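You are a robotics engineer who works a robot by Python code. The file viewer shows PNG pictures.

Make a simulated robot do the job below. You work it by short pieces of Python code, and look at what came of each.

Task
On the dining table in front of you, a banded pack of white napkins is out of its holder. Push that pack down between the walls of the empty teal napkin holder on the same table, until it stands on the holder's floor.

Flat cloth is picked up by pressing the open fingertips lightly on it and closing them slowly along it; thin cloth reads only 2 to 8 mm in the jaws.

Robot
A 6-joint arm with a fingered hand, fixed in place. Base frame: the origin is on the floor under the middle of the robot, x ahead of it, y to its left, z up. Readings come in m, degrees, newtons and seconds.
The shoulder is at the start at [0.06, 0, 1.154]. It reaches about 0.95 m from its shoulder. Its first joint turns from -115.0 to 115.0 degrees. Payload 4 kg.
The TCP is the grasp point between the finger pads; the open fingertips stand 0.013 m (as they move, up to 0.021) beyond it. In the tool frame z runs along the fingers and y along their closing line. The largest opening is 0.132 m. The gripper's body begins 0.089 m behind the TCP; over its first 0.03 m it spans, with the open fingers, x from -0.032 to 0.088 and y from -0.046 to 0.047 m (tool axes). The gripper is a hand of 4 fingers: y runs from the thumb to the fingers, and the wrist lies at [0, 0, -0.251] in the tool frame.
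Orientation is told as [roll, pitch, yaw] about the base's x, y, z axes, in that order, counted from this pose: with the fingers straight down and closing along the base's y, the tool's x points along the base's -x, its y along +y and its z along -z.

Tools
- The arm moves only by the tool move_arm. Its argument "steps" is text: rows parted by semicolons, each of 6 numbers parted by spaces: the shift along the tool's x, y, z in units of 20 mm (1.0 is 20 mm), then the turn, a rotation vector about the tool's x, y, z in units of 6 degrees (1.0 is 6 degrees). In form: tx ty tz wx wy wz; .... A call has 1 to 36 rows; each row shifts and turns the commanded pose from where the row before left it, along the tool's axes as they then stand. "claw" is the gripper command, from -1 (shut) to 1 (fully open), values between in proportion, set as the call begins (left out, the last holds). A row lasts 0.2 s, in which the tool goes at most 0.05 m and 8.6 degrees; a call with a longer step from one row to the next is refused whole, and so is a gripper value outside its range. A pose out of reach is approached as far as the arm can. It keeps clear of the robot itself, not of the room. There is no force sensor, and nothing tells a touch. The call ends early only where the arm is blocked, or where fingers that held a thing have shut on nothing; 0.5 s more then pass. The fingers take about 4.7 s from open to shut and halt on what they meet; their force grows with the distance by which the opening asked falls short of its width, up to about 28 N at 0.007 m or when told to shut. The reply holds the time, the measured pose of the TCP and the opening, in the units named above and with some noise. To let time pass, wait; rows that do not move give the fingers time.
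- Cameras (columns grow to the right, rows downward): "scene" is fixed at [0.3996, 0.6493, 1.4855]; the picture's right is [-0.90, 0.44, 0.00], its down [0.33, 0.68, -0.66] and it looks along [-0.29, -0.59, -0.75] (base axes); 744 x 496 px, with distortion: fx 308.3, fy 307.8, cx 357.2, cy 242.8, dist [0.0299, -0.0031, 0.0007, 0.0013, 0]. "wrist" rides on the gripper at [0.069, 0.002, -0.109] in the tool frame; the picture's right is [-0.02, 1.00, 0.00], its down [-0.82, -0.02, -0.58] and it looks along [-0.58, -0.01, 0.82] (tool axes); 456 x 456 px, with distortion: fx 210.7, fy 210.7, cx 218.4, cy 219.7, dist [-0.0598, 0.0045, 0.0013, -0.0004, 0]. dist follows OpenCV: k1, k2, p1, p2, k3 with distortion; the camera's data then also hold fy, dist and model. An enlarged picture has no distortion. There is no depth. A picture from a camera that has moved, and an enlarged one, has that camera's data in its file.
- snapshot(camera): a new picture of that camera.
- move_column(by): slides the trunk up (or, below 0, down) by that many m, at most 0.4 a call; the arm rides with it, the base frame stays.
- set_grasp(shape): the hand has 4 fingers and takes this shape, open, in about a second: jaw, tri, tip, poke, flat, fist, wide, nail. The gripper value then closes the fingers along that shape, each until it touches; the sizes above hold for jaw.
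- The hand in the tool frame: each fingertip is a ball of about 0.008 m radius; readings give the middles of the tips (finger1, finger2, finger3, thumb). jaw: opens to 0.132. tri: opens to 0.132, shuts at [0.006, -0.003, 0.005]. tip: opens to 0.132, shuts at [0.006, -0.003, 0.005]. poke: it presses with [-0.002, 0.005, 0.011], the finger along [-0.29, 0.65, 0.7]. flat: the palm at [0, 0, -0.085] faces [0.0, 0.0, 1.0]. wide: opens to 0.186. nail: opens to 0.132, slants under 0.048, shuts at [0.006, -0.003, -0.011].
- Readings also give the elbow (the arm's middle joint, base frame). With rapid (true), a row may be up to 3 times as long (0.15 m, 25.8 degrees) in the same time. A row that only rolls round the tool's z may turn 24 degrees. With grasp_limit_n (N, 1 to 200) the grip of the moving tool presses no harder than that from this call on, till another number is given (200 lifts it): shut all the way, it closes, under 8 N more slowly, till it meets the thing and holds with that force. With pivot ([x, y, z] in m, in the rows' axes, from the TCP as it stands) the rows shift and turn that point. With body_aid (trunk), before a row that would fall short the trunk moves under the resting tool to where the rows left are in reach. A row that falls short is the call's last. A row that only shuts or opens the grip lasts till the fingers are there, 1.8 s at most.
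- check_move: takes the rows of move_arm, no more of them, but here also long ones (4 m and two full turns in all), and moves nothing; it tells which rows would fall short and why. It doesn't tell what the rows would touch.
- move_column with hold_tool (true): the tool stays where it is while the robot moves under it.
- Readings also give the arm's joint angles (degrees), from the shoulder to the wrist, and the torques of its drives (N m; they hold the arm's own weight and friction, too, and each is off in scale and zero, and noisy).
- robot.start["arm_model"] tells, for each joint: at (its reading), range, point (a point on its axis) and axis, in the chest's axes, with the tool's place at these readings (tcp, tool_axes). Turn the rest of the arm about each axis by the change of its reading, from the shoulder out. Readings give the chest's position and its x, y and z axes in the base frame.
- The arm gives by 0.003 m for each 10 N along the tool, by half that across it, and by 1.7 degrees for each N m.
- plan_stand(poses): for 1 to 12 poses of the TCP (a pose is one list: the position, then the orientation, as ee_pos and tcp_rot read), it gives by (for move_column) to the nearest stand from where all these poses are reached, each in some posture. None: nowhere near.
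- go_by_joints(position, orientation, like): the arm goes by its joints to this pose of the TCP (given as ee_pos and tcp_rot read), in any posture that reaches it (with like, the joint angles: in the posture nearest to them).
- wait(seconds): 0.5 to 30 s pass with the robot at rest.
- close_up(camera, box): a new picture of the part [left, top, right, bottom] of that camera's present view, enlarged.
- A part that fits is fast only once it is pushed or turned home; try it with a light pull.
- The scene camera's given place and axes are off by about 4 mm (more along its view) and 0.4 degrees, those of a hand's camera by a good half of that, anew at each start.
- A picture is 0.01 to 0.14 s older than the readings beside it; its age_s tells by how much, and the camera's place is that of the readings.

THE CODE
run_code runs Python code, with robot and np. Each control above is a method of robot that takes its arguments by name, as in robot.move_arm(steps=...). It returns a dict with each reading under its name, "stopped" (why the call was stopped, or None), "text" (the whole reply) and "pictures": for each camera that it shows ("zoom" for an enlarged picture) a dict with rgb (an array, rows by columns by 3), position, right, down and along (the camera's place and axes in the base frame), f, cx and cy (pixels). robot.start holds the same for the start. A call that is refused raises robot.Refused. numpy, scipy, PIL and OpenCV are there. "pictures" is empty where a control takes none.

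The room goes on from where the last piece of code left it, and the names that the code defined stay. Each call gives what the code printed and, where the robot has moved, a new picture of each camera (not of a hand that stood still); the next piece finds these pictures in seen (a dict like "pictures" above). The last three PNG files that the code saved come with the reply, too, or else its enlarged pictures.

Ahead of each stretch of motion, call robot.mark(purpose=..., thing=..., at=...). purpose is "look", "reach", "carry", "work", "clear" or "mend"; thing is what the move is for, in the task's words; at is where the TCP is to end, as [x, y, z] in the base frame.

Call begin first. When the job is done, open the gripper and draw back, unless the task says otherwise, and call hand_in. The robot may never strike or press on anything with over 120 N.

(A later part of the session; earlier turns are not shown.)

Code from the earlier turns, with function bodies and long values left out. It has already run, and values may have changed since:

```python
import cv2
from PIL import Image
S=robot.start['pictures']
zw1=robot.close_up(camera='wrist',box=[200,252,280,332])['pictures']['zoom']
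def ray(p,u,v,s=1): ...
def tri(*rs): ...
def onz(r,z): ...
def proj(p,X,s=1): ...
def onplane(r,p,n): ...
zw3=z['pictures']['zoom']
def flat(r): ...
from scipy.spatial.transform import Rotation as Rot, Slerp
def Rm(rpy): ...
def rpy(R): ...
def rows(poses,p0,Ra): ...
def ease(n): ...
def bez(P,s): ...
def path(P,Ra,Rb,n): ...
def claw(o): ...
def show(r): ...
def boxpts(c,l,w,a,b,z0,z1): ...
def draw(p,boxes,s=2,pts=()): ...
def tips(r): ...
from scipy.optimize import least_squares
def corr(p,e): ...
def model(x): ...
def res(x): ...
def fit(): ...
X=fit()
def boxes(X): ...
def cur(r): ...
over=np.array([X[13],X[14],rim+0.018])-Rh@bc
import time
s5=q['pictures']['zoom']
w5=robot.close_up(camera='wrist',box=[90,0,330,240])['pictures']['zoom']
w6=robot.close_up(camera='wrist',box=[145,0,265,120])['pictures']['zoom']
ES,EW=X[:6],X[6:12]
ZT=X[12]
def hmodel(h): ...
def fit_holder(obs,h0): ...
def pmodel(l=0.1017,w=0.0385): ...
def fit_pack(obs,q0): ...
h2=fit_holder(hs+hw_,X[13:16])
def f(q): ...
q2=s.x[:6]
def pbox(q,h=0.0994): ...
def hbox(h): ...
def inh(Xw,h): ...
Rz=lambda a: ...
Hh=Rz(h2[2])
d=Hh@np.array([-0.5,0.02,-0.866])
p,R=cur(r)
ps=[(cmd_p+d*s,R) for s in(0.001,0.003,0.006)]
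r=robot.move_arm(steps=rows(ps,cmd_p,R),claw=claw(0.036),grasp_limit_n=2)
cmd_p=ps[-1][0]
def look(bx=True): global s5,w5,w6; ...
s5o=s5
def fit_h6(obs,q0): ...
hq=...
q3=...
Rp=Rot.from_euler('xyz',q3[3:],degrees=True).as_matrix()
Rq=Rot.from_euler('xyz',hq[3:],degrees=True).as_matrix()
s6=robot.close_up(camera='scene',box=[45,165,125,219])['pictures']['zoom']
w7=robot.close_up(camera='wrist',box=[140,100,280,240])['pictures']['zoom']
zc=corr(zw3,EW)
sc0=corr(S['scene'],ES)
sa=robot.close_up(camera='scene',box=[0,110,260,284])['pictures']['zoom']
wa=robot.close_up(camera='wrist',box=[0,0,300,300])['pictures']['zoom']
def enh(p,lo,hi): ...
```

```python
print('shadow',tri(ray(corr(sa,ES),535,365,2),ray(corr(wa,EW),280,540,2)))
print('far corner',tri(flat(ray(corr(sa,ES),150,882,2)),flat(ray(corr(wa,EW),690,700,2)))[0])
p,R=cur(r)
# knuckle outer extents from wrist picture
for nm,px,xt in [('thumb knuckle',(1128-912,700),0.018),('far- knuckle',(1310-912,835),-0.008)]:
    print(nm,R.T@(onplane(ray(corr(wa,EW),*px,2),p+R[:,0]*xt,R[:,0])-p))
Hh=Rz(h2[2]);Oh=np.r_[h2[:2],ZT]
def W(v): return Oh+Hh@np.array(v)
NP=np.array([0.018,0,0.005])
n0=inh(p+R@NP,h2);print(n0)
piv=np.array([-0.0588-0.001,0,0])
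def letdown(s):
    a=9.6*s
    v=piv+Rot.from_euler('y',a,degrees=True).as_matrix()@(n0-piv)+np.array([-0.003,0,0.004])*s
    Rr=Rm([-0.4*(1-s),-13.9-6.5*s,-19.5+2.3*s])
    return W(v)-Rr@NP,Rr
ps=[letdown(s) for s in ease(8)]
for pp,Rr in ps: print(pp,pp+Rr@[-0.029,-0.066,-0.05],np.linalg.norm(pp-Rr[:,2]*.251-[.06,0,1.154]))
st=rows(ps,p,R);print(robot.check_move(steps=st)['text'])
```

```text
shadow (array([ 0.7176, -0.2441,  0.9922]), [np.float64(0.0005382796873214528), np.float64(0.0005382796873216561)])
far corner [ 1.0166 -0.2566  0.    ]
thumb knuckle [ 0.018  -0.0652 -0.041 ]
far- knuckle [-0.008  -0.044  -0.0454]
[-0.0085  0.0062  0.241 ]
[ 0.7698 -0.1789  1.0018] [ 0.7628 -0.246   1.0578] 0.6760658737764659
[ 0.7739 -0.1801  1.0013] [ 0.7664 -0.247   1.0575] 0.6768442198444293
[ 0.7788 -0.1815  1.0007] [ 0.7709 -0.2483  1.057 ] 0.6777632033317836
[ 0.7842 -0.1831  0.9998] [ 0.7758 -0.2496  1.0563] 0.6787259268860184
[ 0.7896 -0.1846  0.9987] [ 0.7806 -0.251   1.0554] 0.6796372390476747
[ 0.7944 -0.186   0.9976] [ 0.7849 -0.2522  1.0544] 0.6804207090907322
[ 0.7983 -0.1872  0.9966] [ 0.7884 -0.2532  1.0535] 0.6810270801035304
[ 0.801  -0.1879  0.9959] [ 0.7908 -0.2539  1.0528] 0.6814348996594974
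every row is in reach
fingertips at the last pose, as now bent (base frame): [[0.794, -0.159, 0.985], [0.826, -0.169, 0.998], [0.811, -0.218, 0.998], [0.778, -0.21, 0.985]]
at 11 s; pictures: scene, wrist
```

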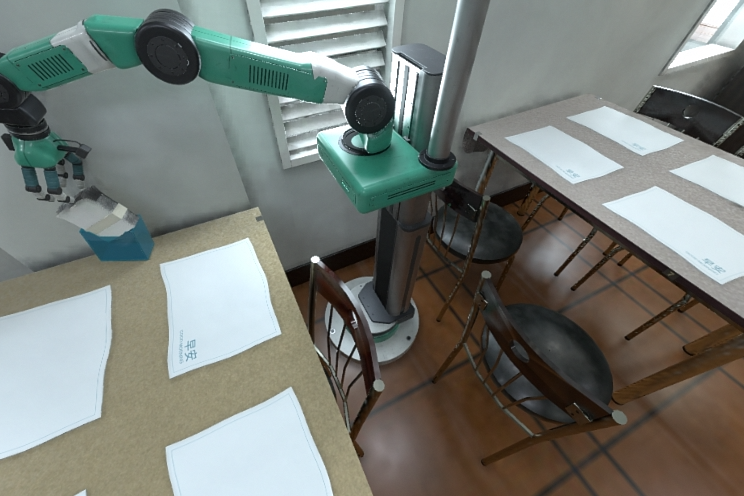

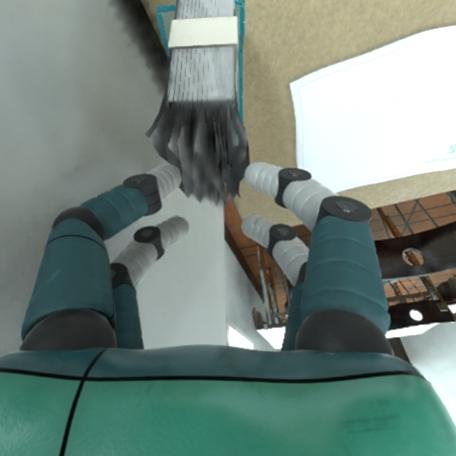

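```python
def warp(pic,e,y,xs,zs):
    Xg,Zg=np.meshgrid(xs,zs);P=np.c_[Xg.ravel(),np.full(Xg.size,y),Zg.ravel()]
    uv=proj(corr(pic,e),P).astype(np.float32).reshape(len(zs),len(xs),2)
    return cv2.remap(cv2.GaussianBlur(pic['rgb'].astype(np.float32),(0,0),1),uv[...,0],uv[...,1],cv2.INTER_LINEAR,borderMode=cv2.BORDER_REPLICATE)
def avg(cam,box,n=6):
    ps_=[robot.close_up(camera=cam,box=box)['pictures']['zoom'] for _ in range(n)]
    o=dict(ps_[0]);o['rgb']=np.mean([q['rgb'] for q in ps_],0);return o
sa2=avg('scene',[40,130,200,270]);wa2=avg('wrist',[0,0,240,240])
xs=np.arange(0.76,0.62,-0.0005);zs=np.arange(1.04,0.74,-0.0005)
def hp(g):
    g=np.log(g+5);g=cv2.GaussianBlur(g,(0,0),3);return g-cv2.GaussianBlur(g,(0,0),14)
ims=[]
for y in np.arange(-0.235,-0.276,-0.0025):
    a=hp(warp(sa2,ES,y,xs,zs));b=hp(warp(wa2,EW,y,xs,zs))
    o=[]
    for (x0_,x1_,z0,z1) in[(0.70,0.725,0.97,1.01),(0.67,0.70,0.93,1.0),(0.655,0.69,0.83,0.93)]:
        m=np.ix_((zs>z0)&(zs<z1),(xs>x0_)&(xs<x1_));o.append(np.corrcoef(a[m].ravel(),b[m].ravel())[0,1])
    print(round(y,4),np.round(o,2))
for y in(-0.245,-0.258):
    ims+=[hp(warp(sa2,ES,y,xs,zs)),hp(warp(wa2,EW,y,xs,zs))]
Image.fromarray(np.clip(128+np.hstack(ims)*3500,0,255).astype(np.uint8)).resize((1680,900)).save('a.png')
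wr=corr(seen['wrist'],EW)
for nm,a,b in[('knuckle near+',(322,203),(348,209)),('distal near+',(401,280),(294,174)),('knuckle far-',(385,57),(112,273)),('thumb distal',(539,76),(140,181))]:
    Xk,e=tri(ray(corr(s5,ES),*a,2),ray(wr,*b));print(nm,R.T@(Xk-p),e[0])
```

```text
-0.235 [ 0.75  0.35 -0.11]
-0.2375 [ 0.79  0.39 -0.07]
-0.24 [0.81 0.46 0.  ]
-0.2425 [0.84 0.54 0.11]
-0.245 [0.87 0.62 0.22]
-0.2475 [0.89 0.69 0.32]
-0.25 [0.91 0.73 0.48]
-0.2525 [0.92 0.76 0.65]
-0.255 [0.93 0.75 0.77]
-0.2575 [0.92 0.72 0.82]
-0.26 [0.89 0.68 0.8 ]
-0.2625 [0.84 0.62 0.74]
-0.265 [0.77 0.55 0.68]
-0.2675 [0.69 0.47 0.6 ]
-0.27 [0.59 0.38 0.54]
-0.2725 [0.49 0.3  0.49]
-0.275 [0.4  0.23 0.44]
knuckle near+ [ 0.0261  0.0512 -0.0451] 0.0001862094225245959
distal near+ [ 0.0257  0.041  -0.0122] 0.00016458431672173657
knuckle far- [-0.0233 -0.0551 -0.0143] 0.013940447522443875
thumb distal [ 0.0259 -0.0338 -0.0159] 0.0003537868769128291
at 11 s; pictures: a.png
```

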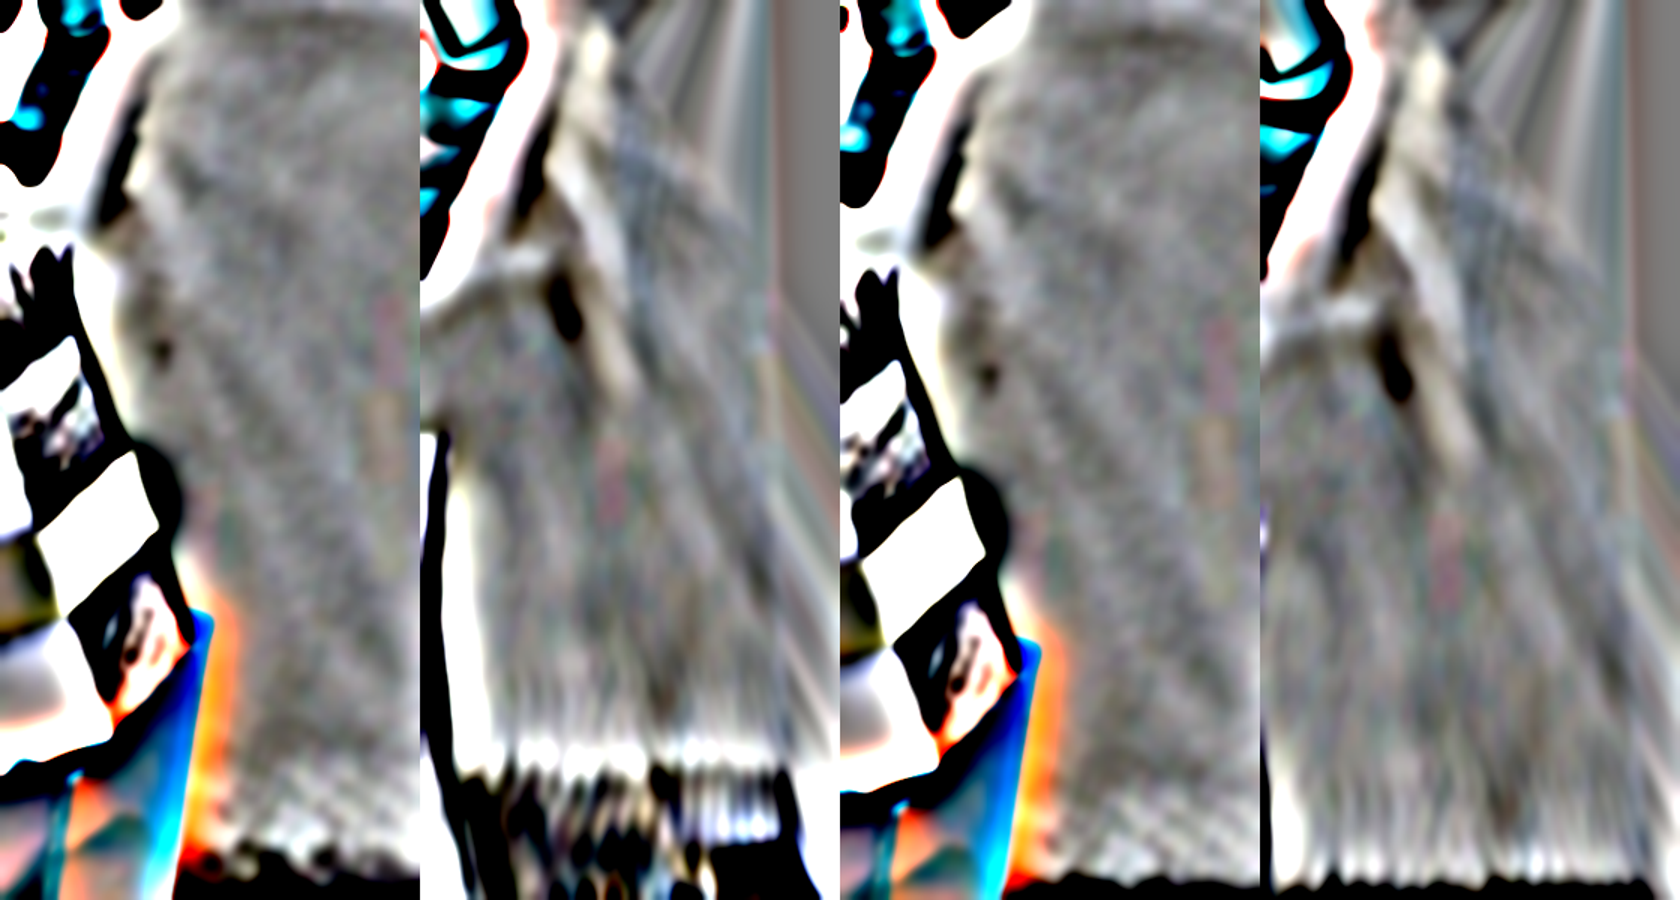

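```python
TP=np.array([0.0184,-0.0275,0.005])
n0=inh(p+R@TP,h2)
def letdown(s):
    v=piv+Rot.from_euler('y',9.6*s,degrees=True).as_matrix()@(n0-piv)+np.array([-0.003,0.001,0.004])*s
    Rr=Rm([-0.4-2.6*s,-13.9-6.0*s,-19.5+4.5*s])
    return W(v)-Rr@TP,Rr
ps=[letdown(s) for s in ease(8)]
KN=np.array([-0.0262,-0.0615,-0.045])
print(ps[-1][0],ps[-1][0]+ps[-1][1]@KN,np.linalg.norm(ps[-1][0]-ps[-1][1][:,2]*.251-[.06,0,1.154]))
st=rows(ps,p,R);c=robot.check_move(steps=st)['text'];print(c)
if 'every row' in c:
    robot.mark(purpose='mend',thing='teal napkin holder',at=[float(v) for v in ps[-1][0]])
    r=robot.move_arm(steps=st);show(r)
    s5=robot.close_up(camera='scene',box=[25,165,170,275])['pictures']['zoom']
    w5=robot.close_up(camera='wrist',box=[70,0,350,280])['pictures']['zoom']
    w6=robot.close_up(camera='wrist',box=[125,0,285,160])['pictures']['zoom']
    Image.fromarray(np.hstack([draw(corr(w5,EW),[hbox(h2)]),draw(corr(w6,EW),[])])).save('a.png')
    Image.fromarray(draw(corr(s5,ES),[],pts=tips(r))).save('b.png')
```

```text
[ 0.8    -0.1857  0.9948] [ 0.7926 -0.2449  1.049 ] 0.6822671384132221
every row is in reach
fingertips at the last pose, as now bent (base frame): [[0.792, -0.157, 0.983], [0.824, -0.166, 0.996], [0.81, -0.215, 0.998], [0.777, -0.208, 0.986]]
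{'stopped': None, 'clock': 13.4, 'ee_pos': [0.7999, -0.1859, 0.9972], 'tcp_rot': [-2.7, -20.0, -15.0], 'opening': 0.0363, 'fingertips': [[0.0175, 0.0258, 0.0049], [-0.0176, 0.0265, 0.0055], [-0.018, -0.0253, 0.0055], [0.0181, -0.0258, 0.0051]], 'joint angles': [12.9, 68.2, 0.0, 35.1, -4.1, 56.9, -85.8], 'joint torques': [-0.29, -24.04, 0.03, -6.36, 0.0, -0.5, -0.08]}
at 13 s; pictures: scene, wrist, a.png, b.png
```

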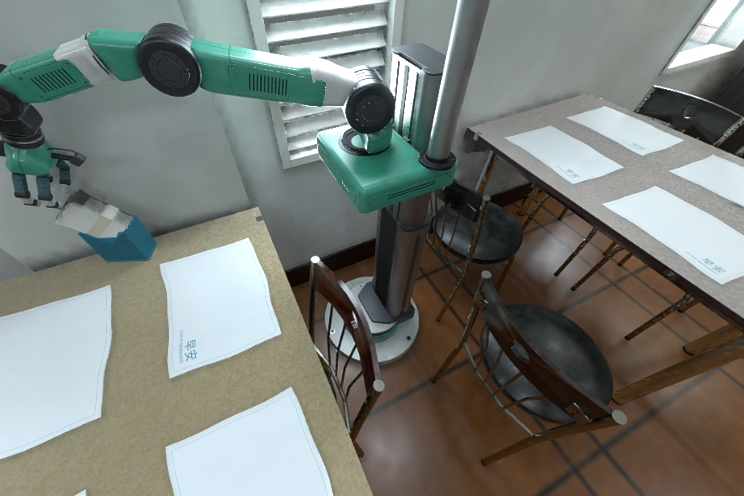

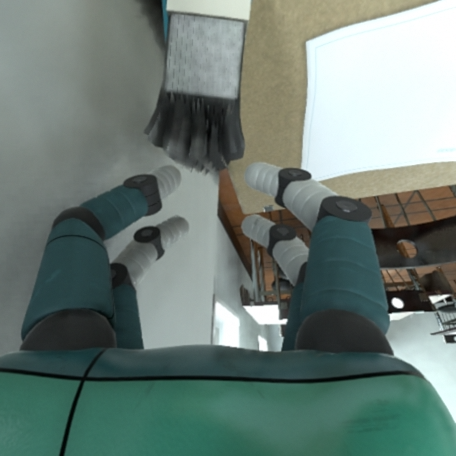

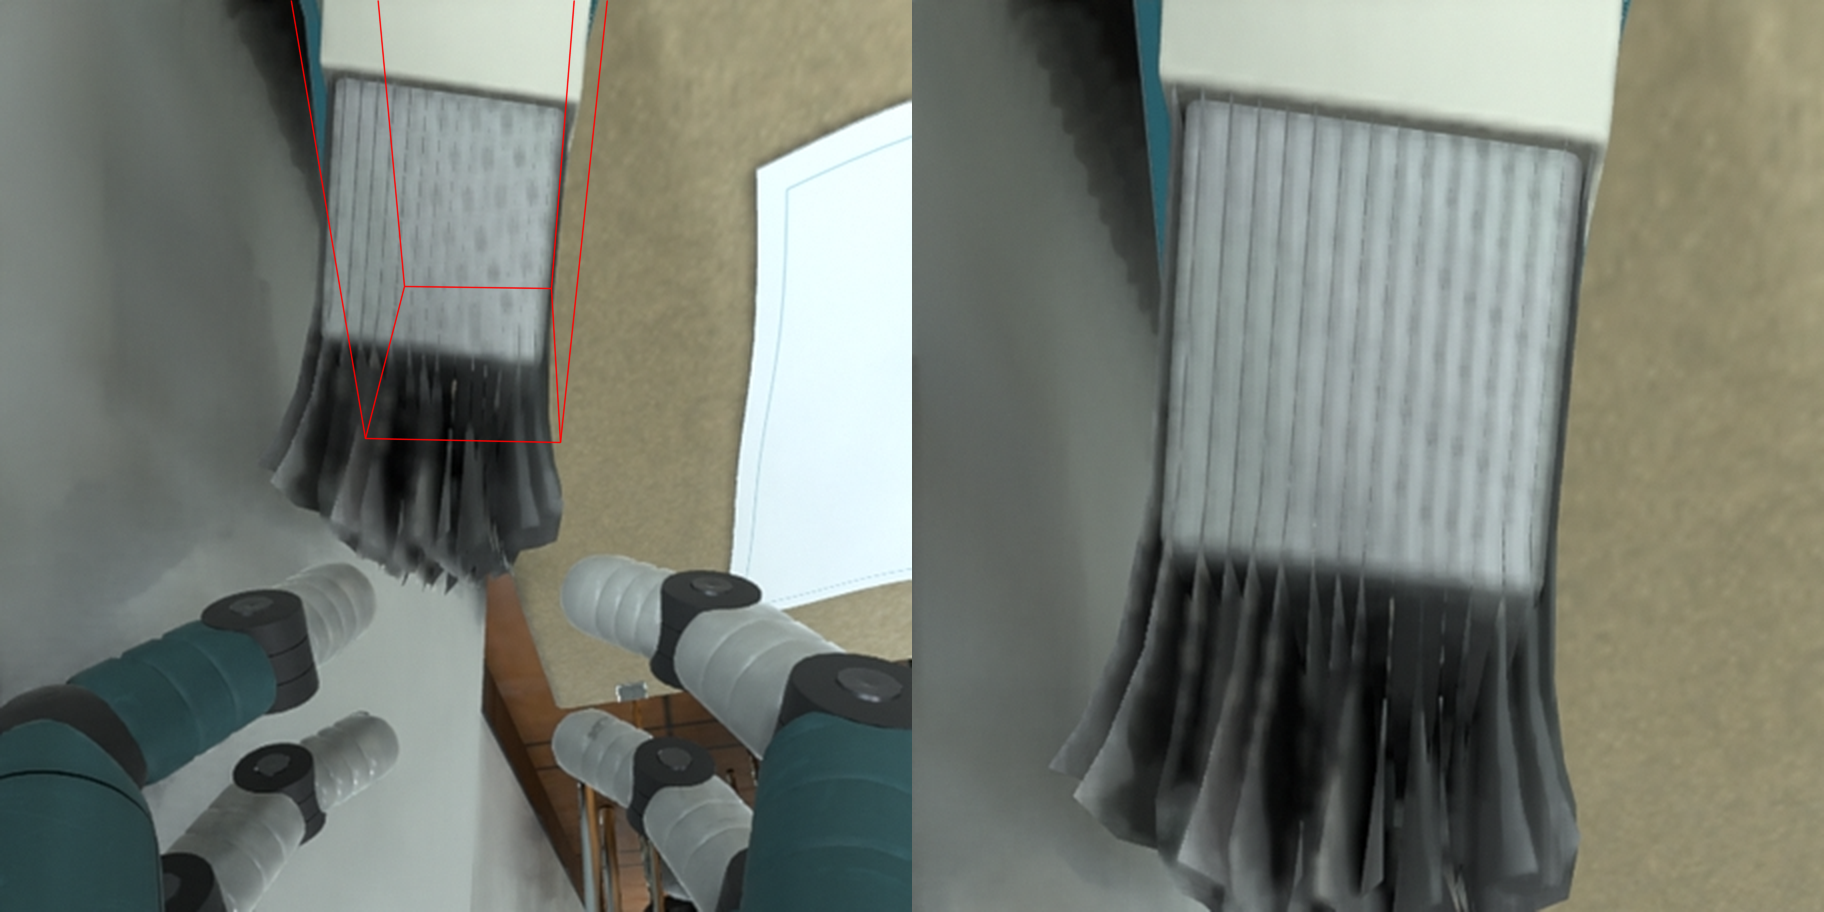

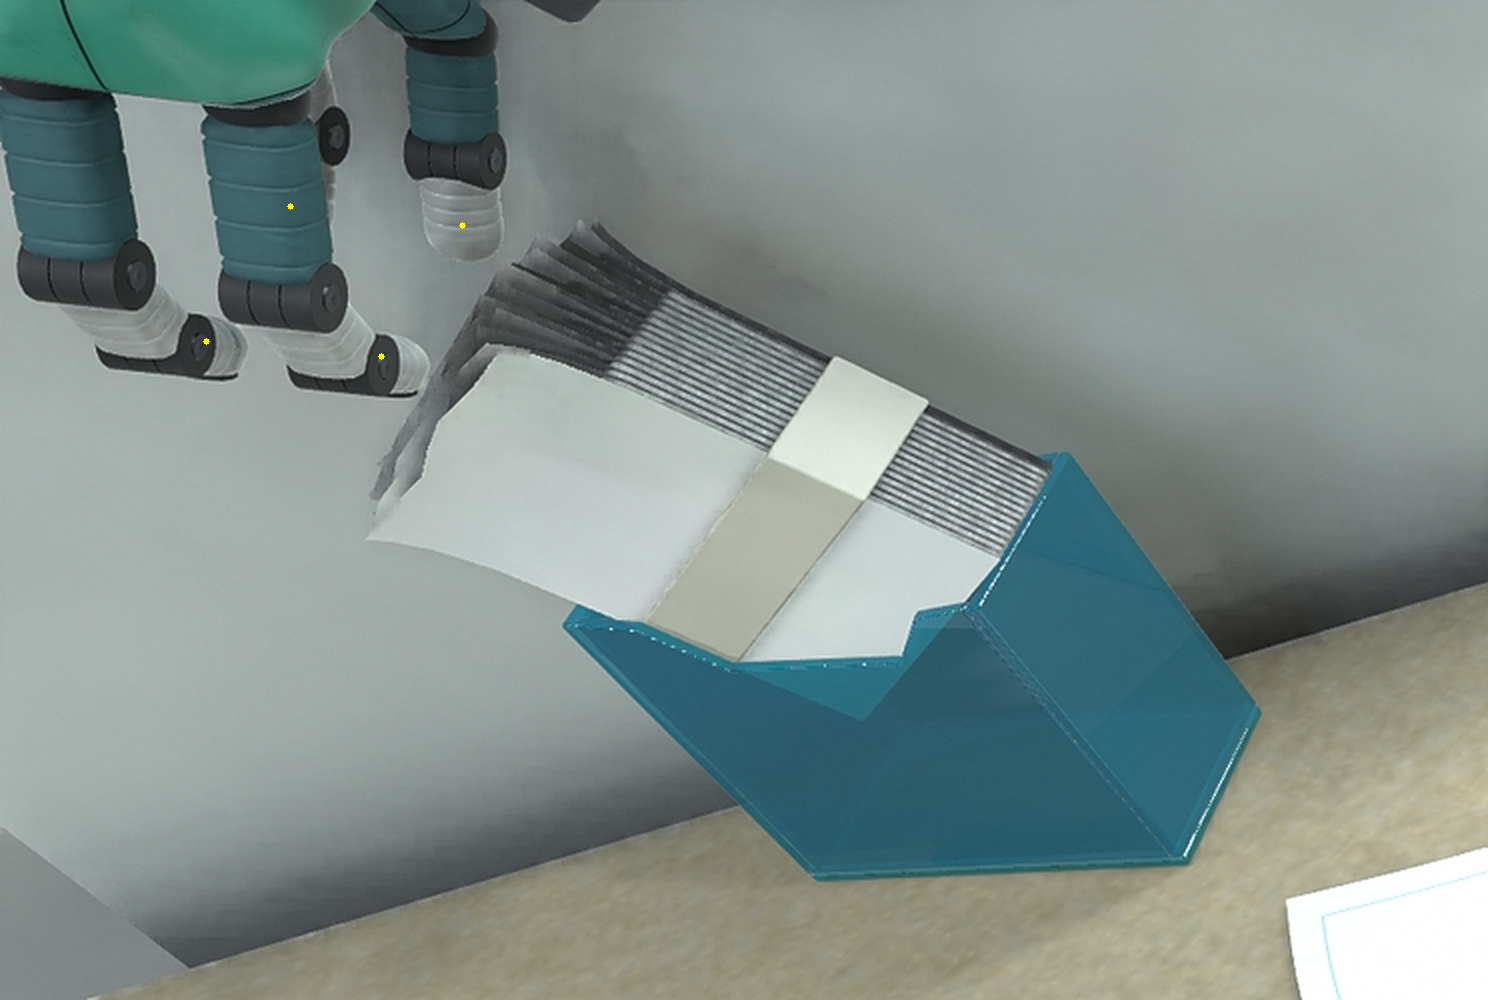

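```python
hs=[('top n-',s5,ES,1069,453),('top f+',s5,ES,563,625),('bot n-',s5,ES,1262,713),('bot n+',s5,ES,1189,864),('bot f+',s5,ES,816,880),('top n+',s5,ES,975,610)]
h3=fit_holder(hs,h2);fit_h6(hs,np.r_[h2[:2],ZT,0,0,-17])
print('moved',h3-X[13:16])
o1=[(k,s5,ES,*v) for k,v in dict(B=(1000,559),A=(1054,466),B1=(864,499),B2=(768,456),A1=(928,403),A2=(834,356)).items()]
o2=[(k,w6,EW,v[0]-912,v[1]) for k,v in dict(A2=(1160,76),B2=(1609,142),At=(1160,540),Bt=(1545,595)).items()]
fit_pack(o1,q3);q4=fit_pack(o1+o2,q3)
Rp=Rot.from_euler('xyz',q4[3:],degrees=True).as_matrix()
print('tips in pack frame',(tips(r)-q4[:3])@Rp)
print('pack in holder',inh(pbox(q4,0.127),h3));print('pack world',pbox(q4,0.127));print(hbox(h3)[:4])
Image.fromarray(draw(corr(w5,EW),[pbox(q4),hbox(h3)])).save('a.png')
Image.fromarray(draw(corr(s5,ES),[pbox(q4),hbox(h3)],pts=tips(r))).save('b.png')
```

```text
holder [  0.7503  -0.1843 -22.7954] res mm [ 0.  -0.1  0.5  0.3 -0.4 -0.8 -1.   0.5  0.5  0.1  0.4  0.2]
holder [  0.7503  -0.1843   0.7518   0.0704   0.0345 -22.7917] [ 0.  -0.1  0.5  0.3 -0.4 -0.7 -1.   0.5  0.5  0.1  0.3  0.1 -0.1  0.2]
moved [-0.0195 -0.0055 -3.0385]
pack [  0.721   -0.158    0.8606  -0.1726  41.1328 -22.8081] res mm [-0.4 -0.  -0.2 -0.1  1.   0.4 -0.6 -0.4  0.4 -0.2 -0.2  0.3]
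pack [  0.7247  -0.1677   0.8551  -1.5694  40.0716 -24.2921] res mm [-1.2  0.2 -1.1 -0.2  1.   0.8 -0.1 -0.   0.2 -0.2 -0.   0.4  1.3 -1.3
 -1.7 -0.8 -0.5  1.7  0.3  0.1]
tips in pack frame [[-0.0398  0.0335  0.1379]
 [-0.0221  0.0387  0.1678]
 [-0.0177 -0.0126  0.1733]
 [-0.0356 -0.0178  0.1425]]
pack in holder [[-0.0684 -0.013   0.1359]
 [-0.0681  0.0259  0.1351]
 [ 0.0084  0.0239  0.0707]
 [ 0.0081 -0.015   0.0715]
 [ 0.0134 -0.0117  0.233 ]
 [ 0.0137  0.0273  0.2322]
 [ 0.0902  0.0253  0.1678]
 [ 0.0899 -0.0137  0.1686]]
pack world [[ 0.6821 -0.1699  0.8877]
 [ 0.6975 -0.1341  0.8869]
 [ 0.7673 -0.1656  0.8225]
 [ 0.7519 -0.2014  0.8233]
 [ 0.7581 -0.2003  0.9848]
 [ 0.7735 -0.1645  0.984 ]
 [ 0.8432 -0.196   0.9196]
 [ 0.8278 -0.2318  0.9204]]
[[ 0.6832 -0.1923  0.7518]
 [ 0.709  -0.1309  0.7518]
 [ 0.8174 -0.1764  0.7518]
 [ 0.7916 -0.2378  0.7518]]
at 13 s; pictures: a.png, b.png
```

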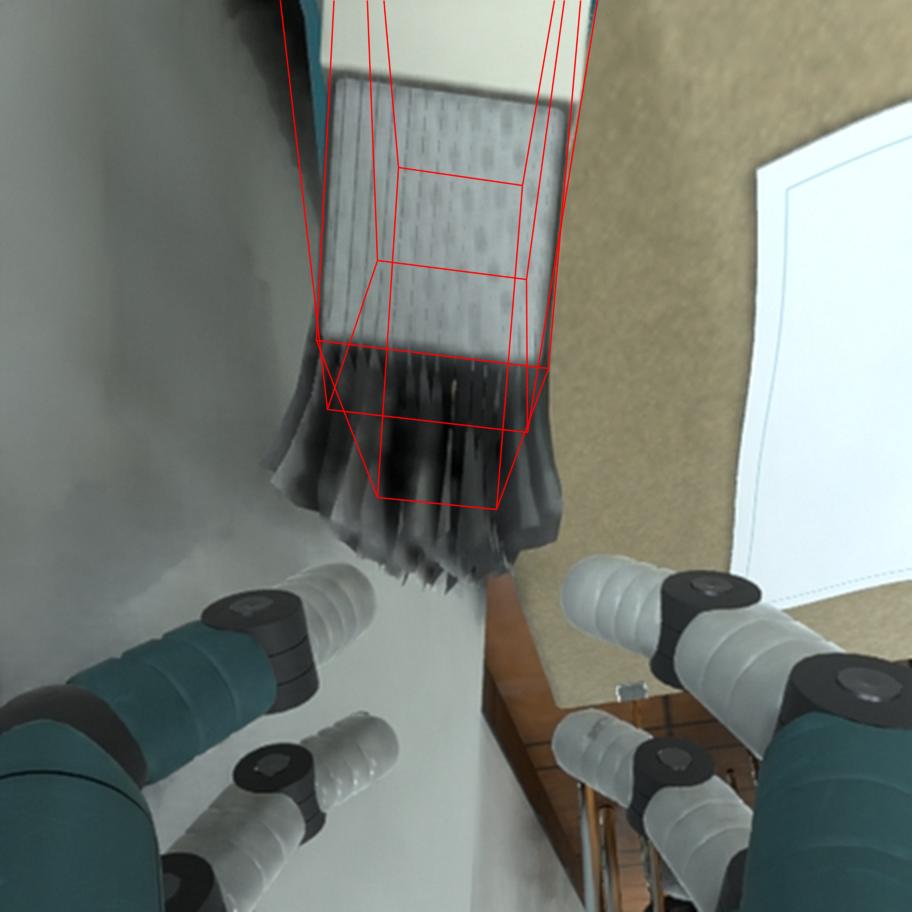

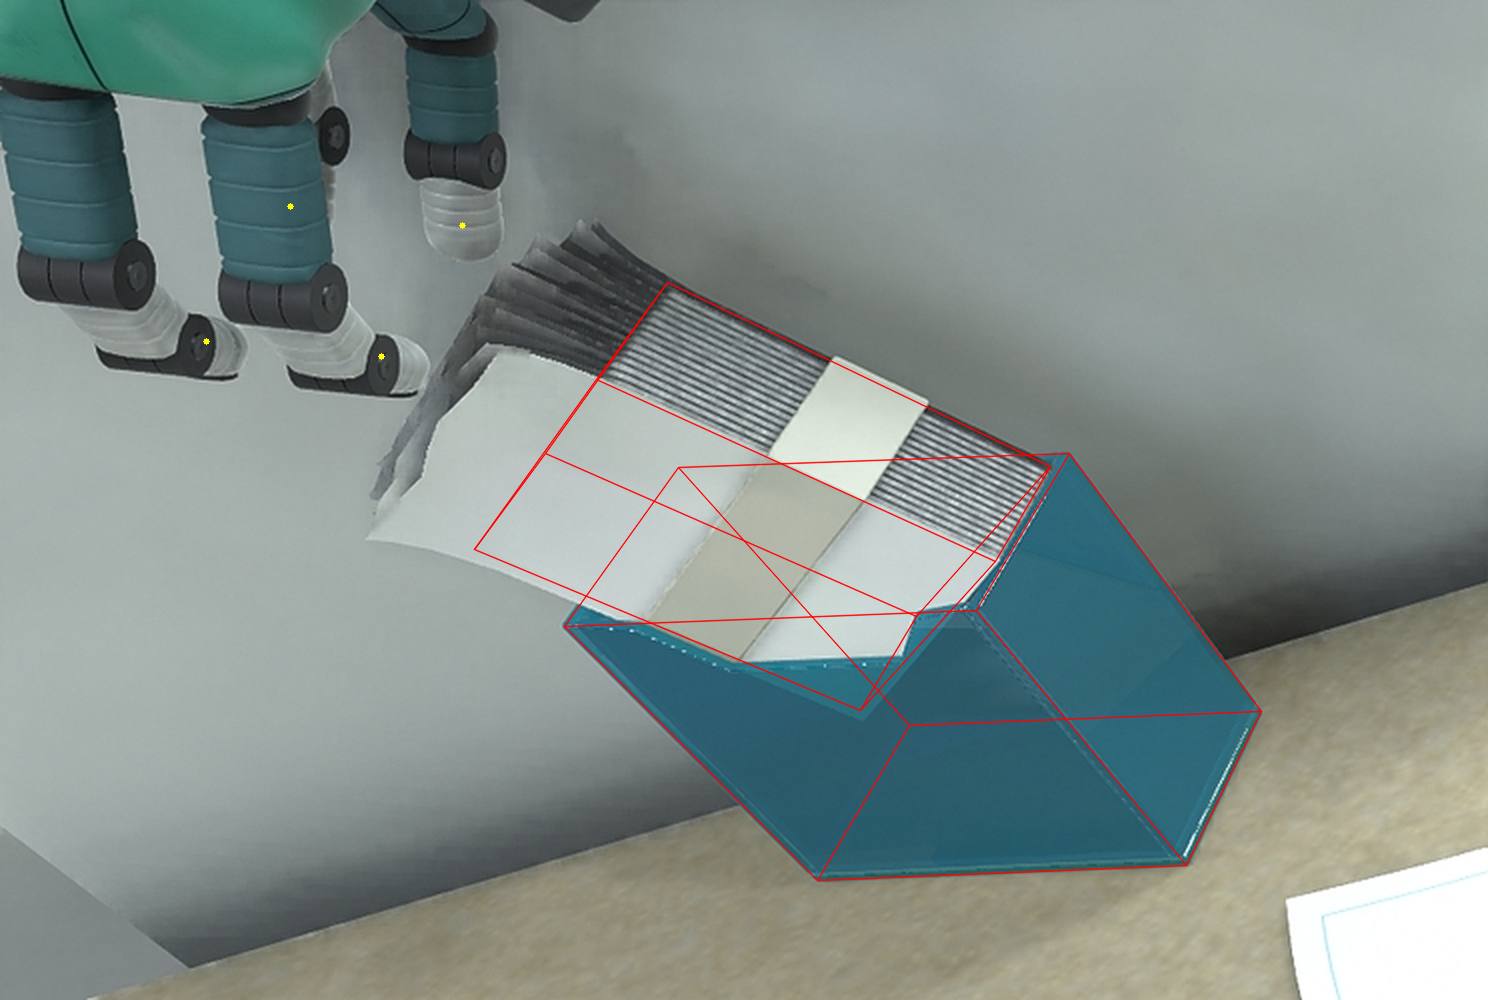

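```python
AM=robot.start['arm_model']
def fk(j):
    Tm=np.eye(4)
    for a,a0,pt,ax in zip(j,AM['at'],AM['point'],AM['axis']):
        Rr=Rot.from_rotvec(np.array(ax)*(a-a0),degrees=True).as_matrix();M=np.eye(4);M[:3,:3]=Rr;M[:3,3]=np.array(pt)-Rr@pt;Tm=Tm@M
    return Tm[:3,:3]@AM['tcp']+Tm[:3,3]+[0,0,1.1545],Tm[:3,:3]@np.array(AM['tool_axes']).T
def ik(pp,Rr,j0):
    def f(j):
        a,b=fk(j);return np.r_[(a-pp)*1000,Rot.from_matrix(b.T@Rr).as_rotvec(degrees=True)*3,(j-j0)*1e-3]
    return least_squares(f,np.array(j0,float)).x
q4=np.r_[q4[:3],-0.8,40.3,-23.5];Rp=Rot.from_euler('xyz',q4[3:],degrees=True).as_matrix()
def f(t):
    P=pmodel()
    return np.concatenate([(proj(corr(pp,e),t+Rp@P[k],2)[0]-[u,v])/(2*pp['f'])*np.linalg.norm(t+Rp@P[k]-pp['position'])*1000 for k,pp,e,u,v in o1+o2])
s=least_squares(f,q4[:3]);q4[:3]=s.x;print(q4,np.round(s.fun,1))
Rgr=Rm([-4.5,-13.5,-21.3])
pgr=q4[:3]+Rp@[-0.019,0.0008,0.084]-Rgr@NP
TIPS=lambda o:np.array([[.018,o/2+.008,.005],[-.018,o/2+.008,.005],[-.018,-o/2-.008,.005],[.018,-o/2-.008,.005]])
KN=np.array([-0.0262,-0.065,-0.047])
p,R=cur(r)
ps=path([p,p+[-0.017,0.0,0.0],pgr+[0.002,0,0.03],pgr],R,Rgr,7)
for pp,Rr in ps: print(pp,'knuckle y %.4f'%(pp+Rr@KN)[1],'reach %.3f'%np.linalg.norm(pp-Rr[:,2]*.251-[.06,0,1.154]),np.round(((pp+TIPS(.056)@Rr.T-q4[:3])@Rp)[:,1:]*1000).ravel())
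ps_gr=ps
def righting(q,pg_,Rg_,h,n=20,zend=0.124):
    Rp=Rot.from_euler('xyz',q[3:],degrees=True).as_matrix();Hh=Rz(h[2]);Oh=np.r_[h[:2],ZT]
    E=np.array([-0.0503,0,0]);e0=inh(q[:3]+Rp@E,h);e1=np.array([-0.0503,0.001,zend])
    tp=Rp.T@(pg_-q[:3]);tR=Rp.T@Rg_;sl=Slerp([0,1],Rot.from_matrix([Rp,Hh]));out=[]
    for s in ease(n):
        Rs=sl(min(s,1)).as_matrix();e=bez([e0,e0+[0.004,0,0.005],e1+[-0.002,0,0.008],e1],s)
        out.append((Oh+Hh@e-Rs@E+Rs@tp,Rs@tR))
    return out
pr=righting(q4,pgr,Rgr,h3)
pl=[(pr[-1][0]-[0,0,dz],pr[-1][1]) for dz in(0.03,0.06,0.095)]
j=ik(pgr,Rgr,r['joint angles']);print(np.round(j))
for pp,Rr in pr+pl:
    j=ik(pp,Rr,j);print(pp,np.round(j),'%.4f'%(pp+Rr@KN)[1])
print(robot.check_move(steps=rows(ps_gr+pr+pl,p,R))['text'])
```

```text
[  0.7247  -0.1668   0.8552  -0.8     40.3    -23.5   ] [-1.1  0.  -1.  -0.   0.9  0.5 -0.1 -0.3  0.2 -0.1  0.   0.4  0.8 -0.8
 -1.1 -0.8 -0.5  1.  -0.   0.1]
[ 0.7938 -0.1859  0.9958] knuckle y -0.2484 reach 0.679 [ 42. 132.  46. 163. -26. 170. -30. 139.]
[ 0.7871 -0.186   0.9895] knuckle y -0.2484 reach 0.676 [ 39. 123.  43. 154. -29. 161. -32. 130.]
[ 0.7827 -0.1862  0.9791] knuckle y -0.2484 reach 0.676 [ 38. 113.  41. 143. -31. 150. -34. 119.]
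[ 0.7801 -0.1863  0.9674] knuckle y -0.2484 reach 0.678 [ 37. 103.  39. 133. -32. 138. -35. 108.]
[ 0.7787 -0.1864  0.9561] knuckle y -0.2484 reach 0.681 [ 37.  94.  39. 124. -33. 128. -35.  99.]
[ 0.7778 -0.1865  0.9469] knuckle y -0.2483 reach 0.684 [ 37.  87.  38. 116. -34. 121. -35.  91.]
[ 0.7774 -0.1865  0.9406] knuckle y -0.2483 reach 0.687 [ 37.  82.  38. 111. -34. 115. -35.  86.]
[ 12.  75.  -0.  30.  -7.  63. -78.]
[ 0.7767 -0.1862  0.9428] [ 12.  72.  -0.  35.  -8.  59. -77.] -0.2476
[ 0.7759 -0.1859  0.9454] [ 12.  70.  -0.  40.  -8.  55. -76.] -0.2468
[ 0.775  -0.1856  0.9483] [ 12.  68.  -0.  45.  -9.  51. -75.] -0.2459
[ 0.7738 -0.1853  0.9514] [ 12.  66.  -0.  50. -10.  47. -74.] -0.2449
[ 0.7725 -0.185   0.9546] [ 12.  63.  -0.  54. -12.  42. -72.] -0.2438
[ 0.771  -0.1848  0.9578] [ 12.  61.  -0.  59. -14.  38. -70.] -0.2427
[ 0.7694 -0.1845  0.9609] [ 12.  60.  -0.  64. -16.  33. -67.] -0.2416
[ 0.7675 -0.1843  0.9638] [ 11.  58.  -0.  68. -20.  28. -64.] -0.2404
[ 0.7655 -0.184   0.9665] [ 11.  57.  -0.  72. -25.  24. -58.] -0.2392
[ 0.7633 -0.1837  0.9688] [ 11.  55.  -0.  76. -33.  19. -51.] -0.2379
[ 0.761  -0.1833  0.9708] [ 11.  54.  -0.  79. -44.  16. -39.] -0.2365
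[ 0.7585 -0.1829  0.9725] [ 11.  53.  -0.  83. -61.  13. -22.] -0.2351
[ 0.7559 -0.1823  0.9739] [ 11.  53.  -0.  86. -83.  12.   1.] -0.2337
[ 0.7533 -0.1817  0.975 ] [  10.   52.   -0.   89. -105.   13.   23.] -0.2322
[ 0.7507 -0.181   0.9758] [  10.   52.   -0.   91. -121.   15.   39.] -0.2307
[ 0.7481 -0.1802  0.9763] [  10.   51.   -0.   94. -131.   17.   50.] -0.2292
[ 0.7457 -0.1794  0.9767] [  10.   51.   -0.   96. -138.   20.   57.] -0.2277
[ 0.7435 -0.1786  0.977 ] [  10.   51.   -0.   97. -143.   23.   62.] -0.2264
[ 0.7415 -0.1778  0.9772] [  10.   51.   -0.   99. -146.   25.   65.] -0.2252
[ 0.7398 -0.1772  0.9773] [  10.   51.   -0.  100. -148.   27.   67.] -0.2241
[ 0.7398 -0.1772  0.9473] [  10.   55.   -0.   99. -151.   30.   70.] -0.2241
[ 0.7398 -0.1772  0.9173] [  10.   59.   -0.   98. -153.   32.   73.] -0.2241
[ 0.7398 -0.1772  0.8823] [  10.   63.   -0.   96. -155.   35.   75.] -0.2241
every row is in reach
fingertips at the last pose, as now bent (base frame): [[0.743, -0.152, 0.861], [0.763, -0.159, 0.891], [0.742, -0.206, 0.894], [0.722, -0.199, 0.865]]
at 13 s; pictures: scene, wrist
```

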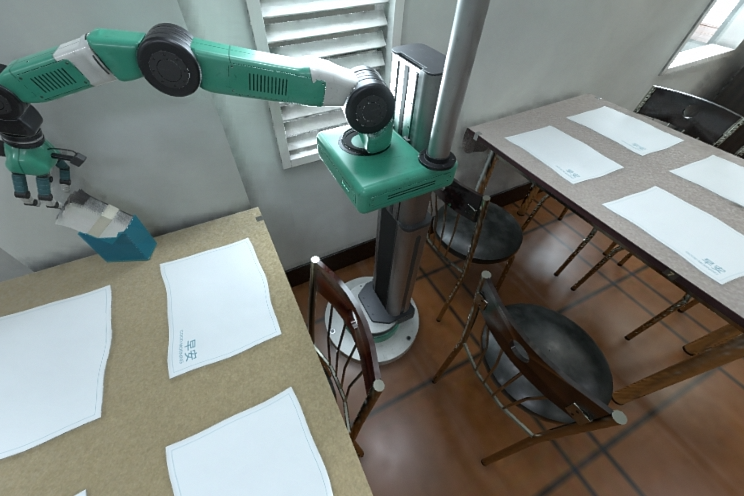

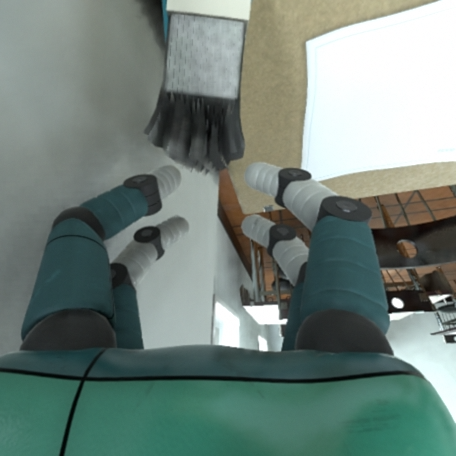

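```python
first=path([p,ps_gr[0][0]+[0,-0.0005,0.001]],R,ps_gr[0][1],3)
robot.mark(purpose='mend',thing='banded pack of white napkins',at=[float(v) for v in pgr])
r=robot.move_arm(steps=rows(first+ps_gr[1:],p,R),claw=claw(0.056),grasp_limit_n=14);show(r);print(pgr)
print('tips in pack frame',(tips(r)-q4[:3])@Rp)
def look(B_):
    global s5,w5,w6
    s5=robot.close_up(camera='scene',box=[25,165,170,275])['pictures']['zoom']
    w5=robot.close_up(camera='wrist',box=[50,0,400,350])['pictures']['zoom']
    Image.fromarray(np.hstack([draw(corr(w5,EW),B_),draw(w5,[])])).save('a.png')
    Image.fromarray(draw(corr(s5,ES),B_,pts=tips(r))).save('b.png')
look([pbox(q4),hbox(h3)])
```

```text
{'stopped': None, 'clock': 15.6, 'ee_pos': [0.7748, -0.186, 0.9385], 'tcp_rot': [-4.4, -13.6, -21.2], 'opening': 0.0558, 'fingertips': [[0.0178, 0.036, 0.0052], [-0.0178, 0.0361, 0.0052], [-0.0181, -0.036, 0.0058], [0.019, -0.036, 0.0046]], 'joint angles': [12.4, 73.8, 0.0, 31.9, -7.3, 61.8, -77.9], 'joint torques': [-0.31, -24.29, -0.12, -6.35, -0.03, -0.27, -0.12]}
[ 0.7774 -0.1865  0.9406]
tips in pack frame [[-0.0182  0.0361  0.0787]
 [ 0.0028  0.0372  0.1075]
 [ 0.0012 -0.0347  0.1115]
 [-0.0216 -0.0357  0.0822]]
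at 16 s; pictures: scene, wrist, a.png, b.png
```

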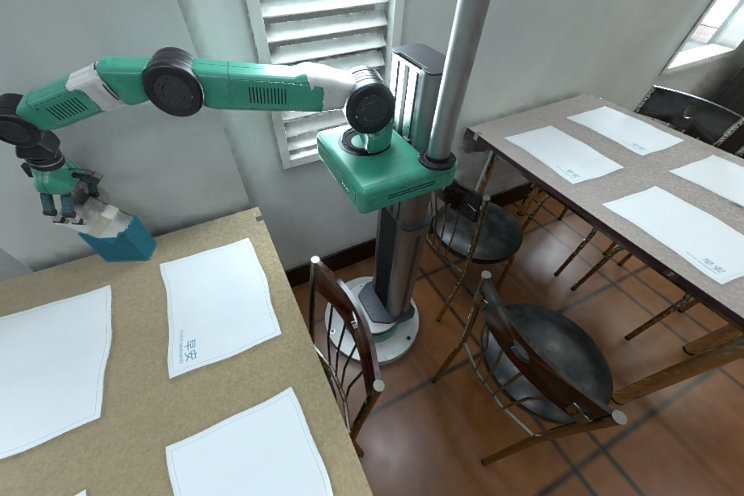

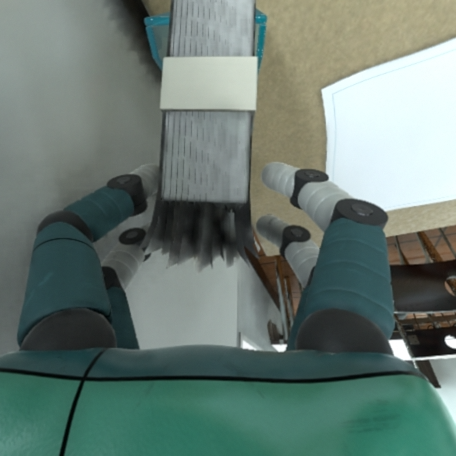

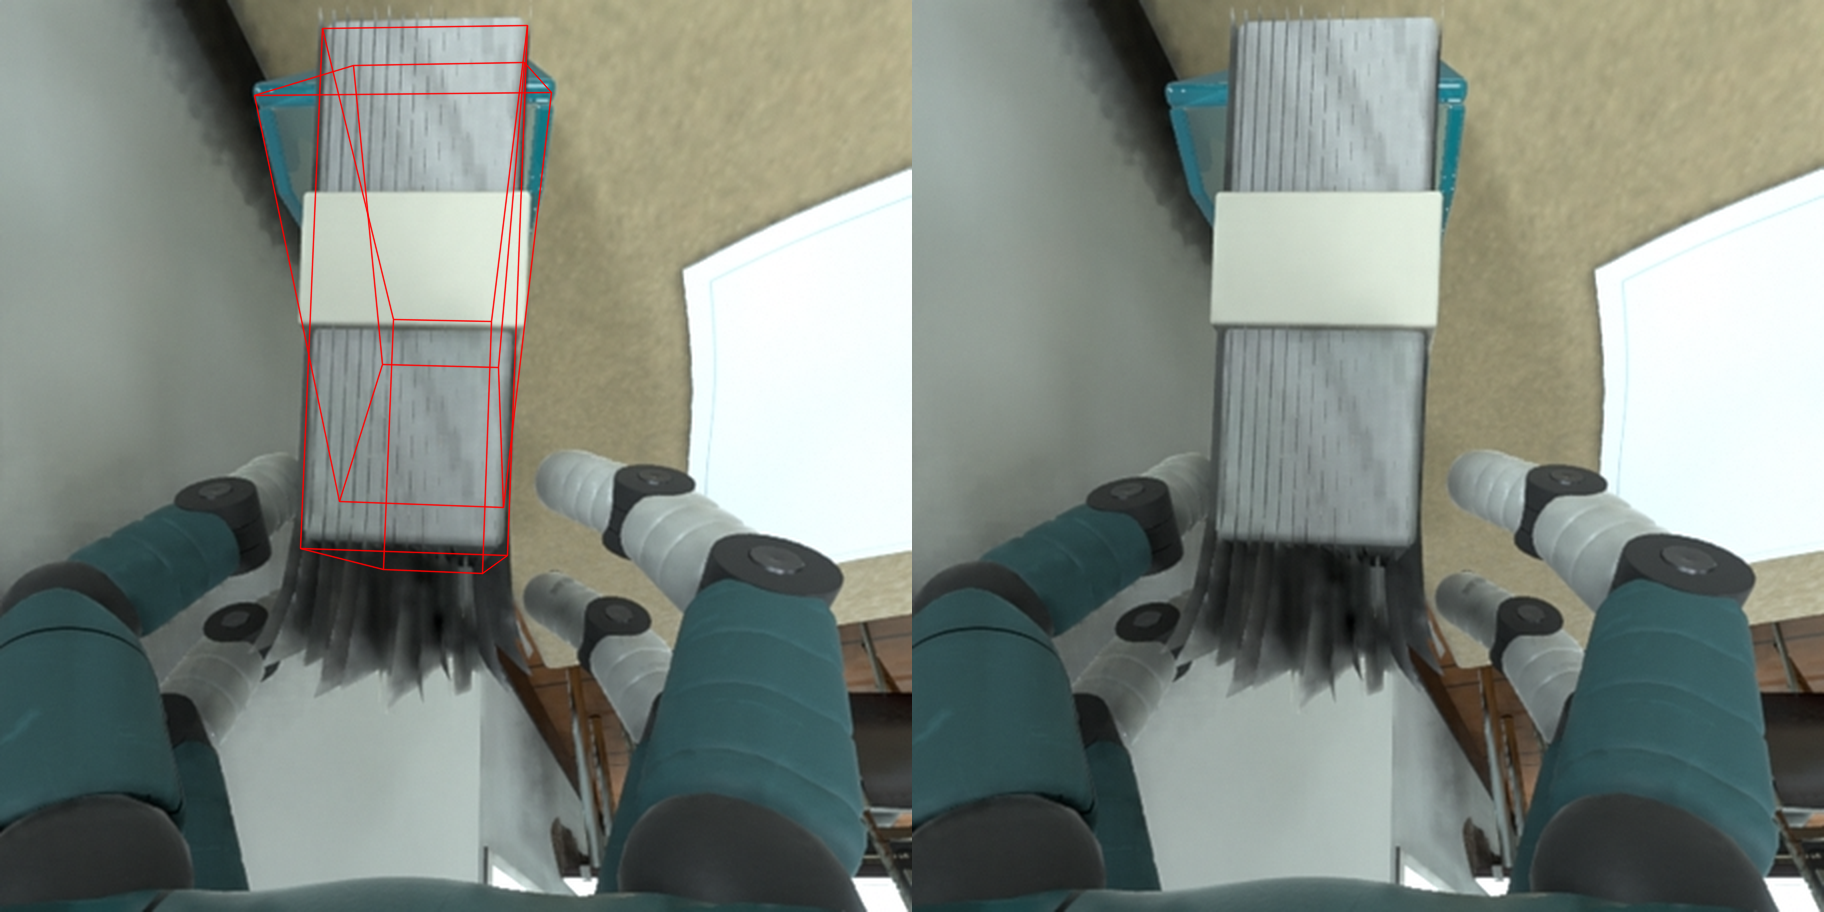

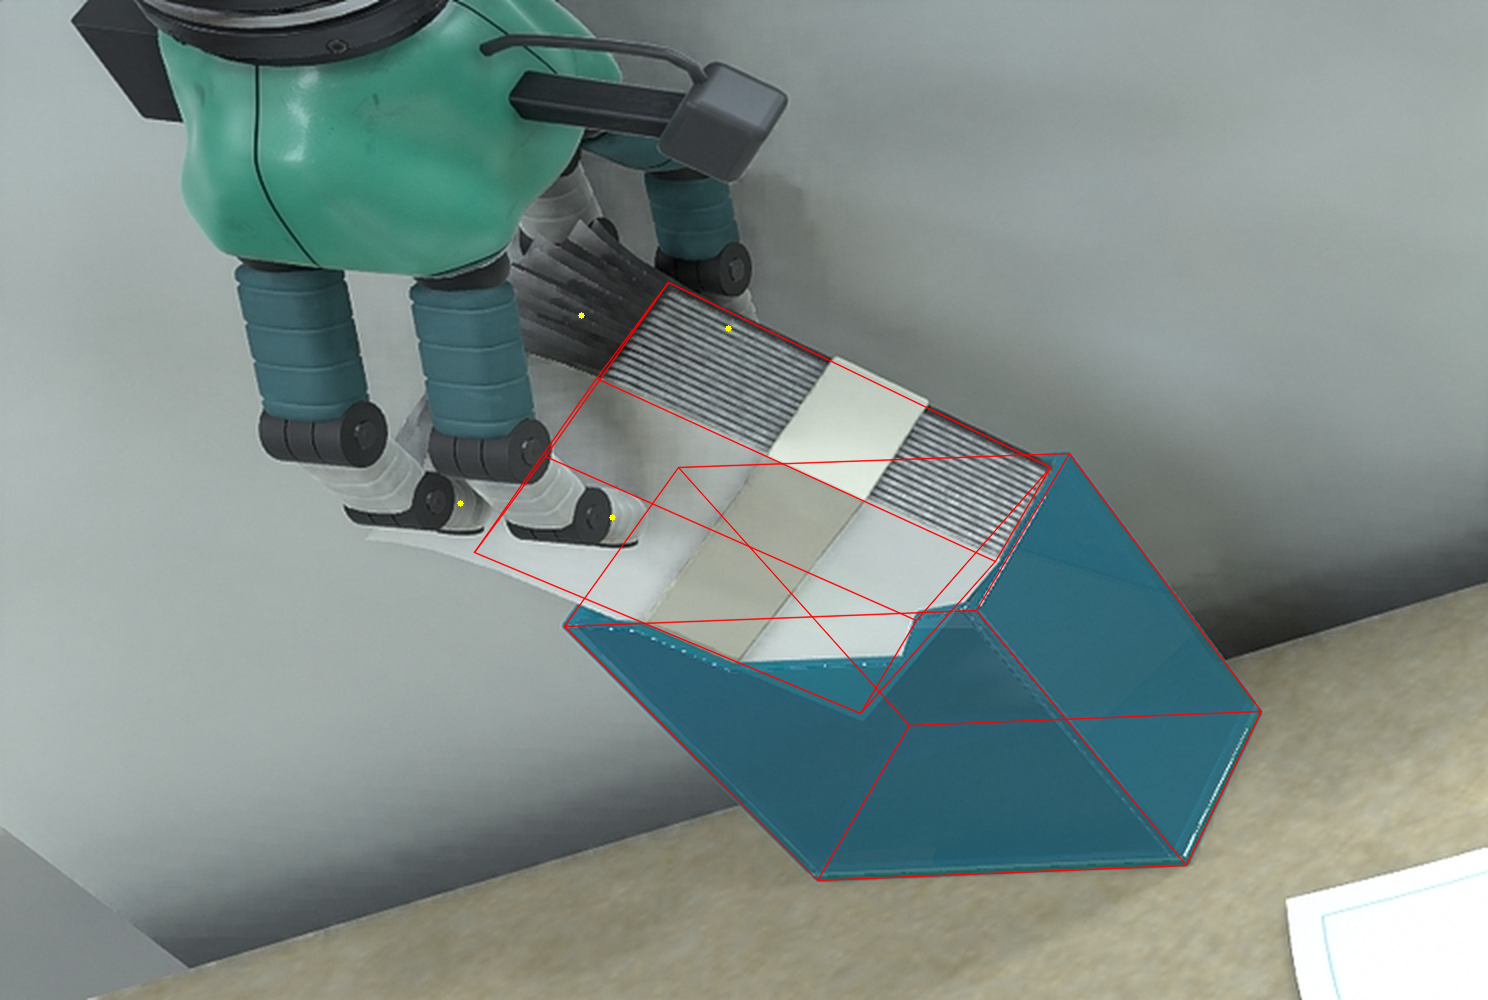

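```python
r=robot.move_arm(steps='; '.join(['0 0 0 0 0 0']*5),claw=-1,grasp_limit_n=14);show(r)
print('tips in pack frame',(tips(r)-q4[:3])@Rp)
look([pbox(q4),hbox(h3)])
```

```text
{'stopped': None, 'clock': 17.5, 'ee_pos': [0.7753, -0.1859, 0.9386], 'tcp_rot': [-4.4, -13.7, -21.2], 'opening': 0.0386, 'fingertips': [[0.0174, 0.0272, 0.0047], [-0.0178, 0.0261, 0.005], [-0.0185, -0.0265, 0.0042], [0.0192, -0.0256, 0.005]], 'joint angles': [12.4, 73.8, 0.0, 31.9, -7.3, 61.7, -77.9], 'joint torques': [-0.17, -24.34, -0.03, -6.53, -0.08, -0.27, -0.1]}
tips in pack frame [[-0.0183  0.0277  0.0802]
 [ 0.0025  0.0276  0.1086]
 [ 0.0006 -0.0249  0.1126]
 [-0.0208 -0.0251  0.0816]]
at 18 s; pictures: scene, wrist, a.png, b.png
```

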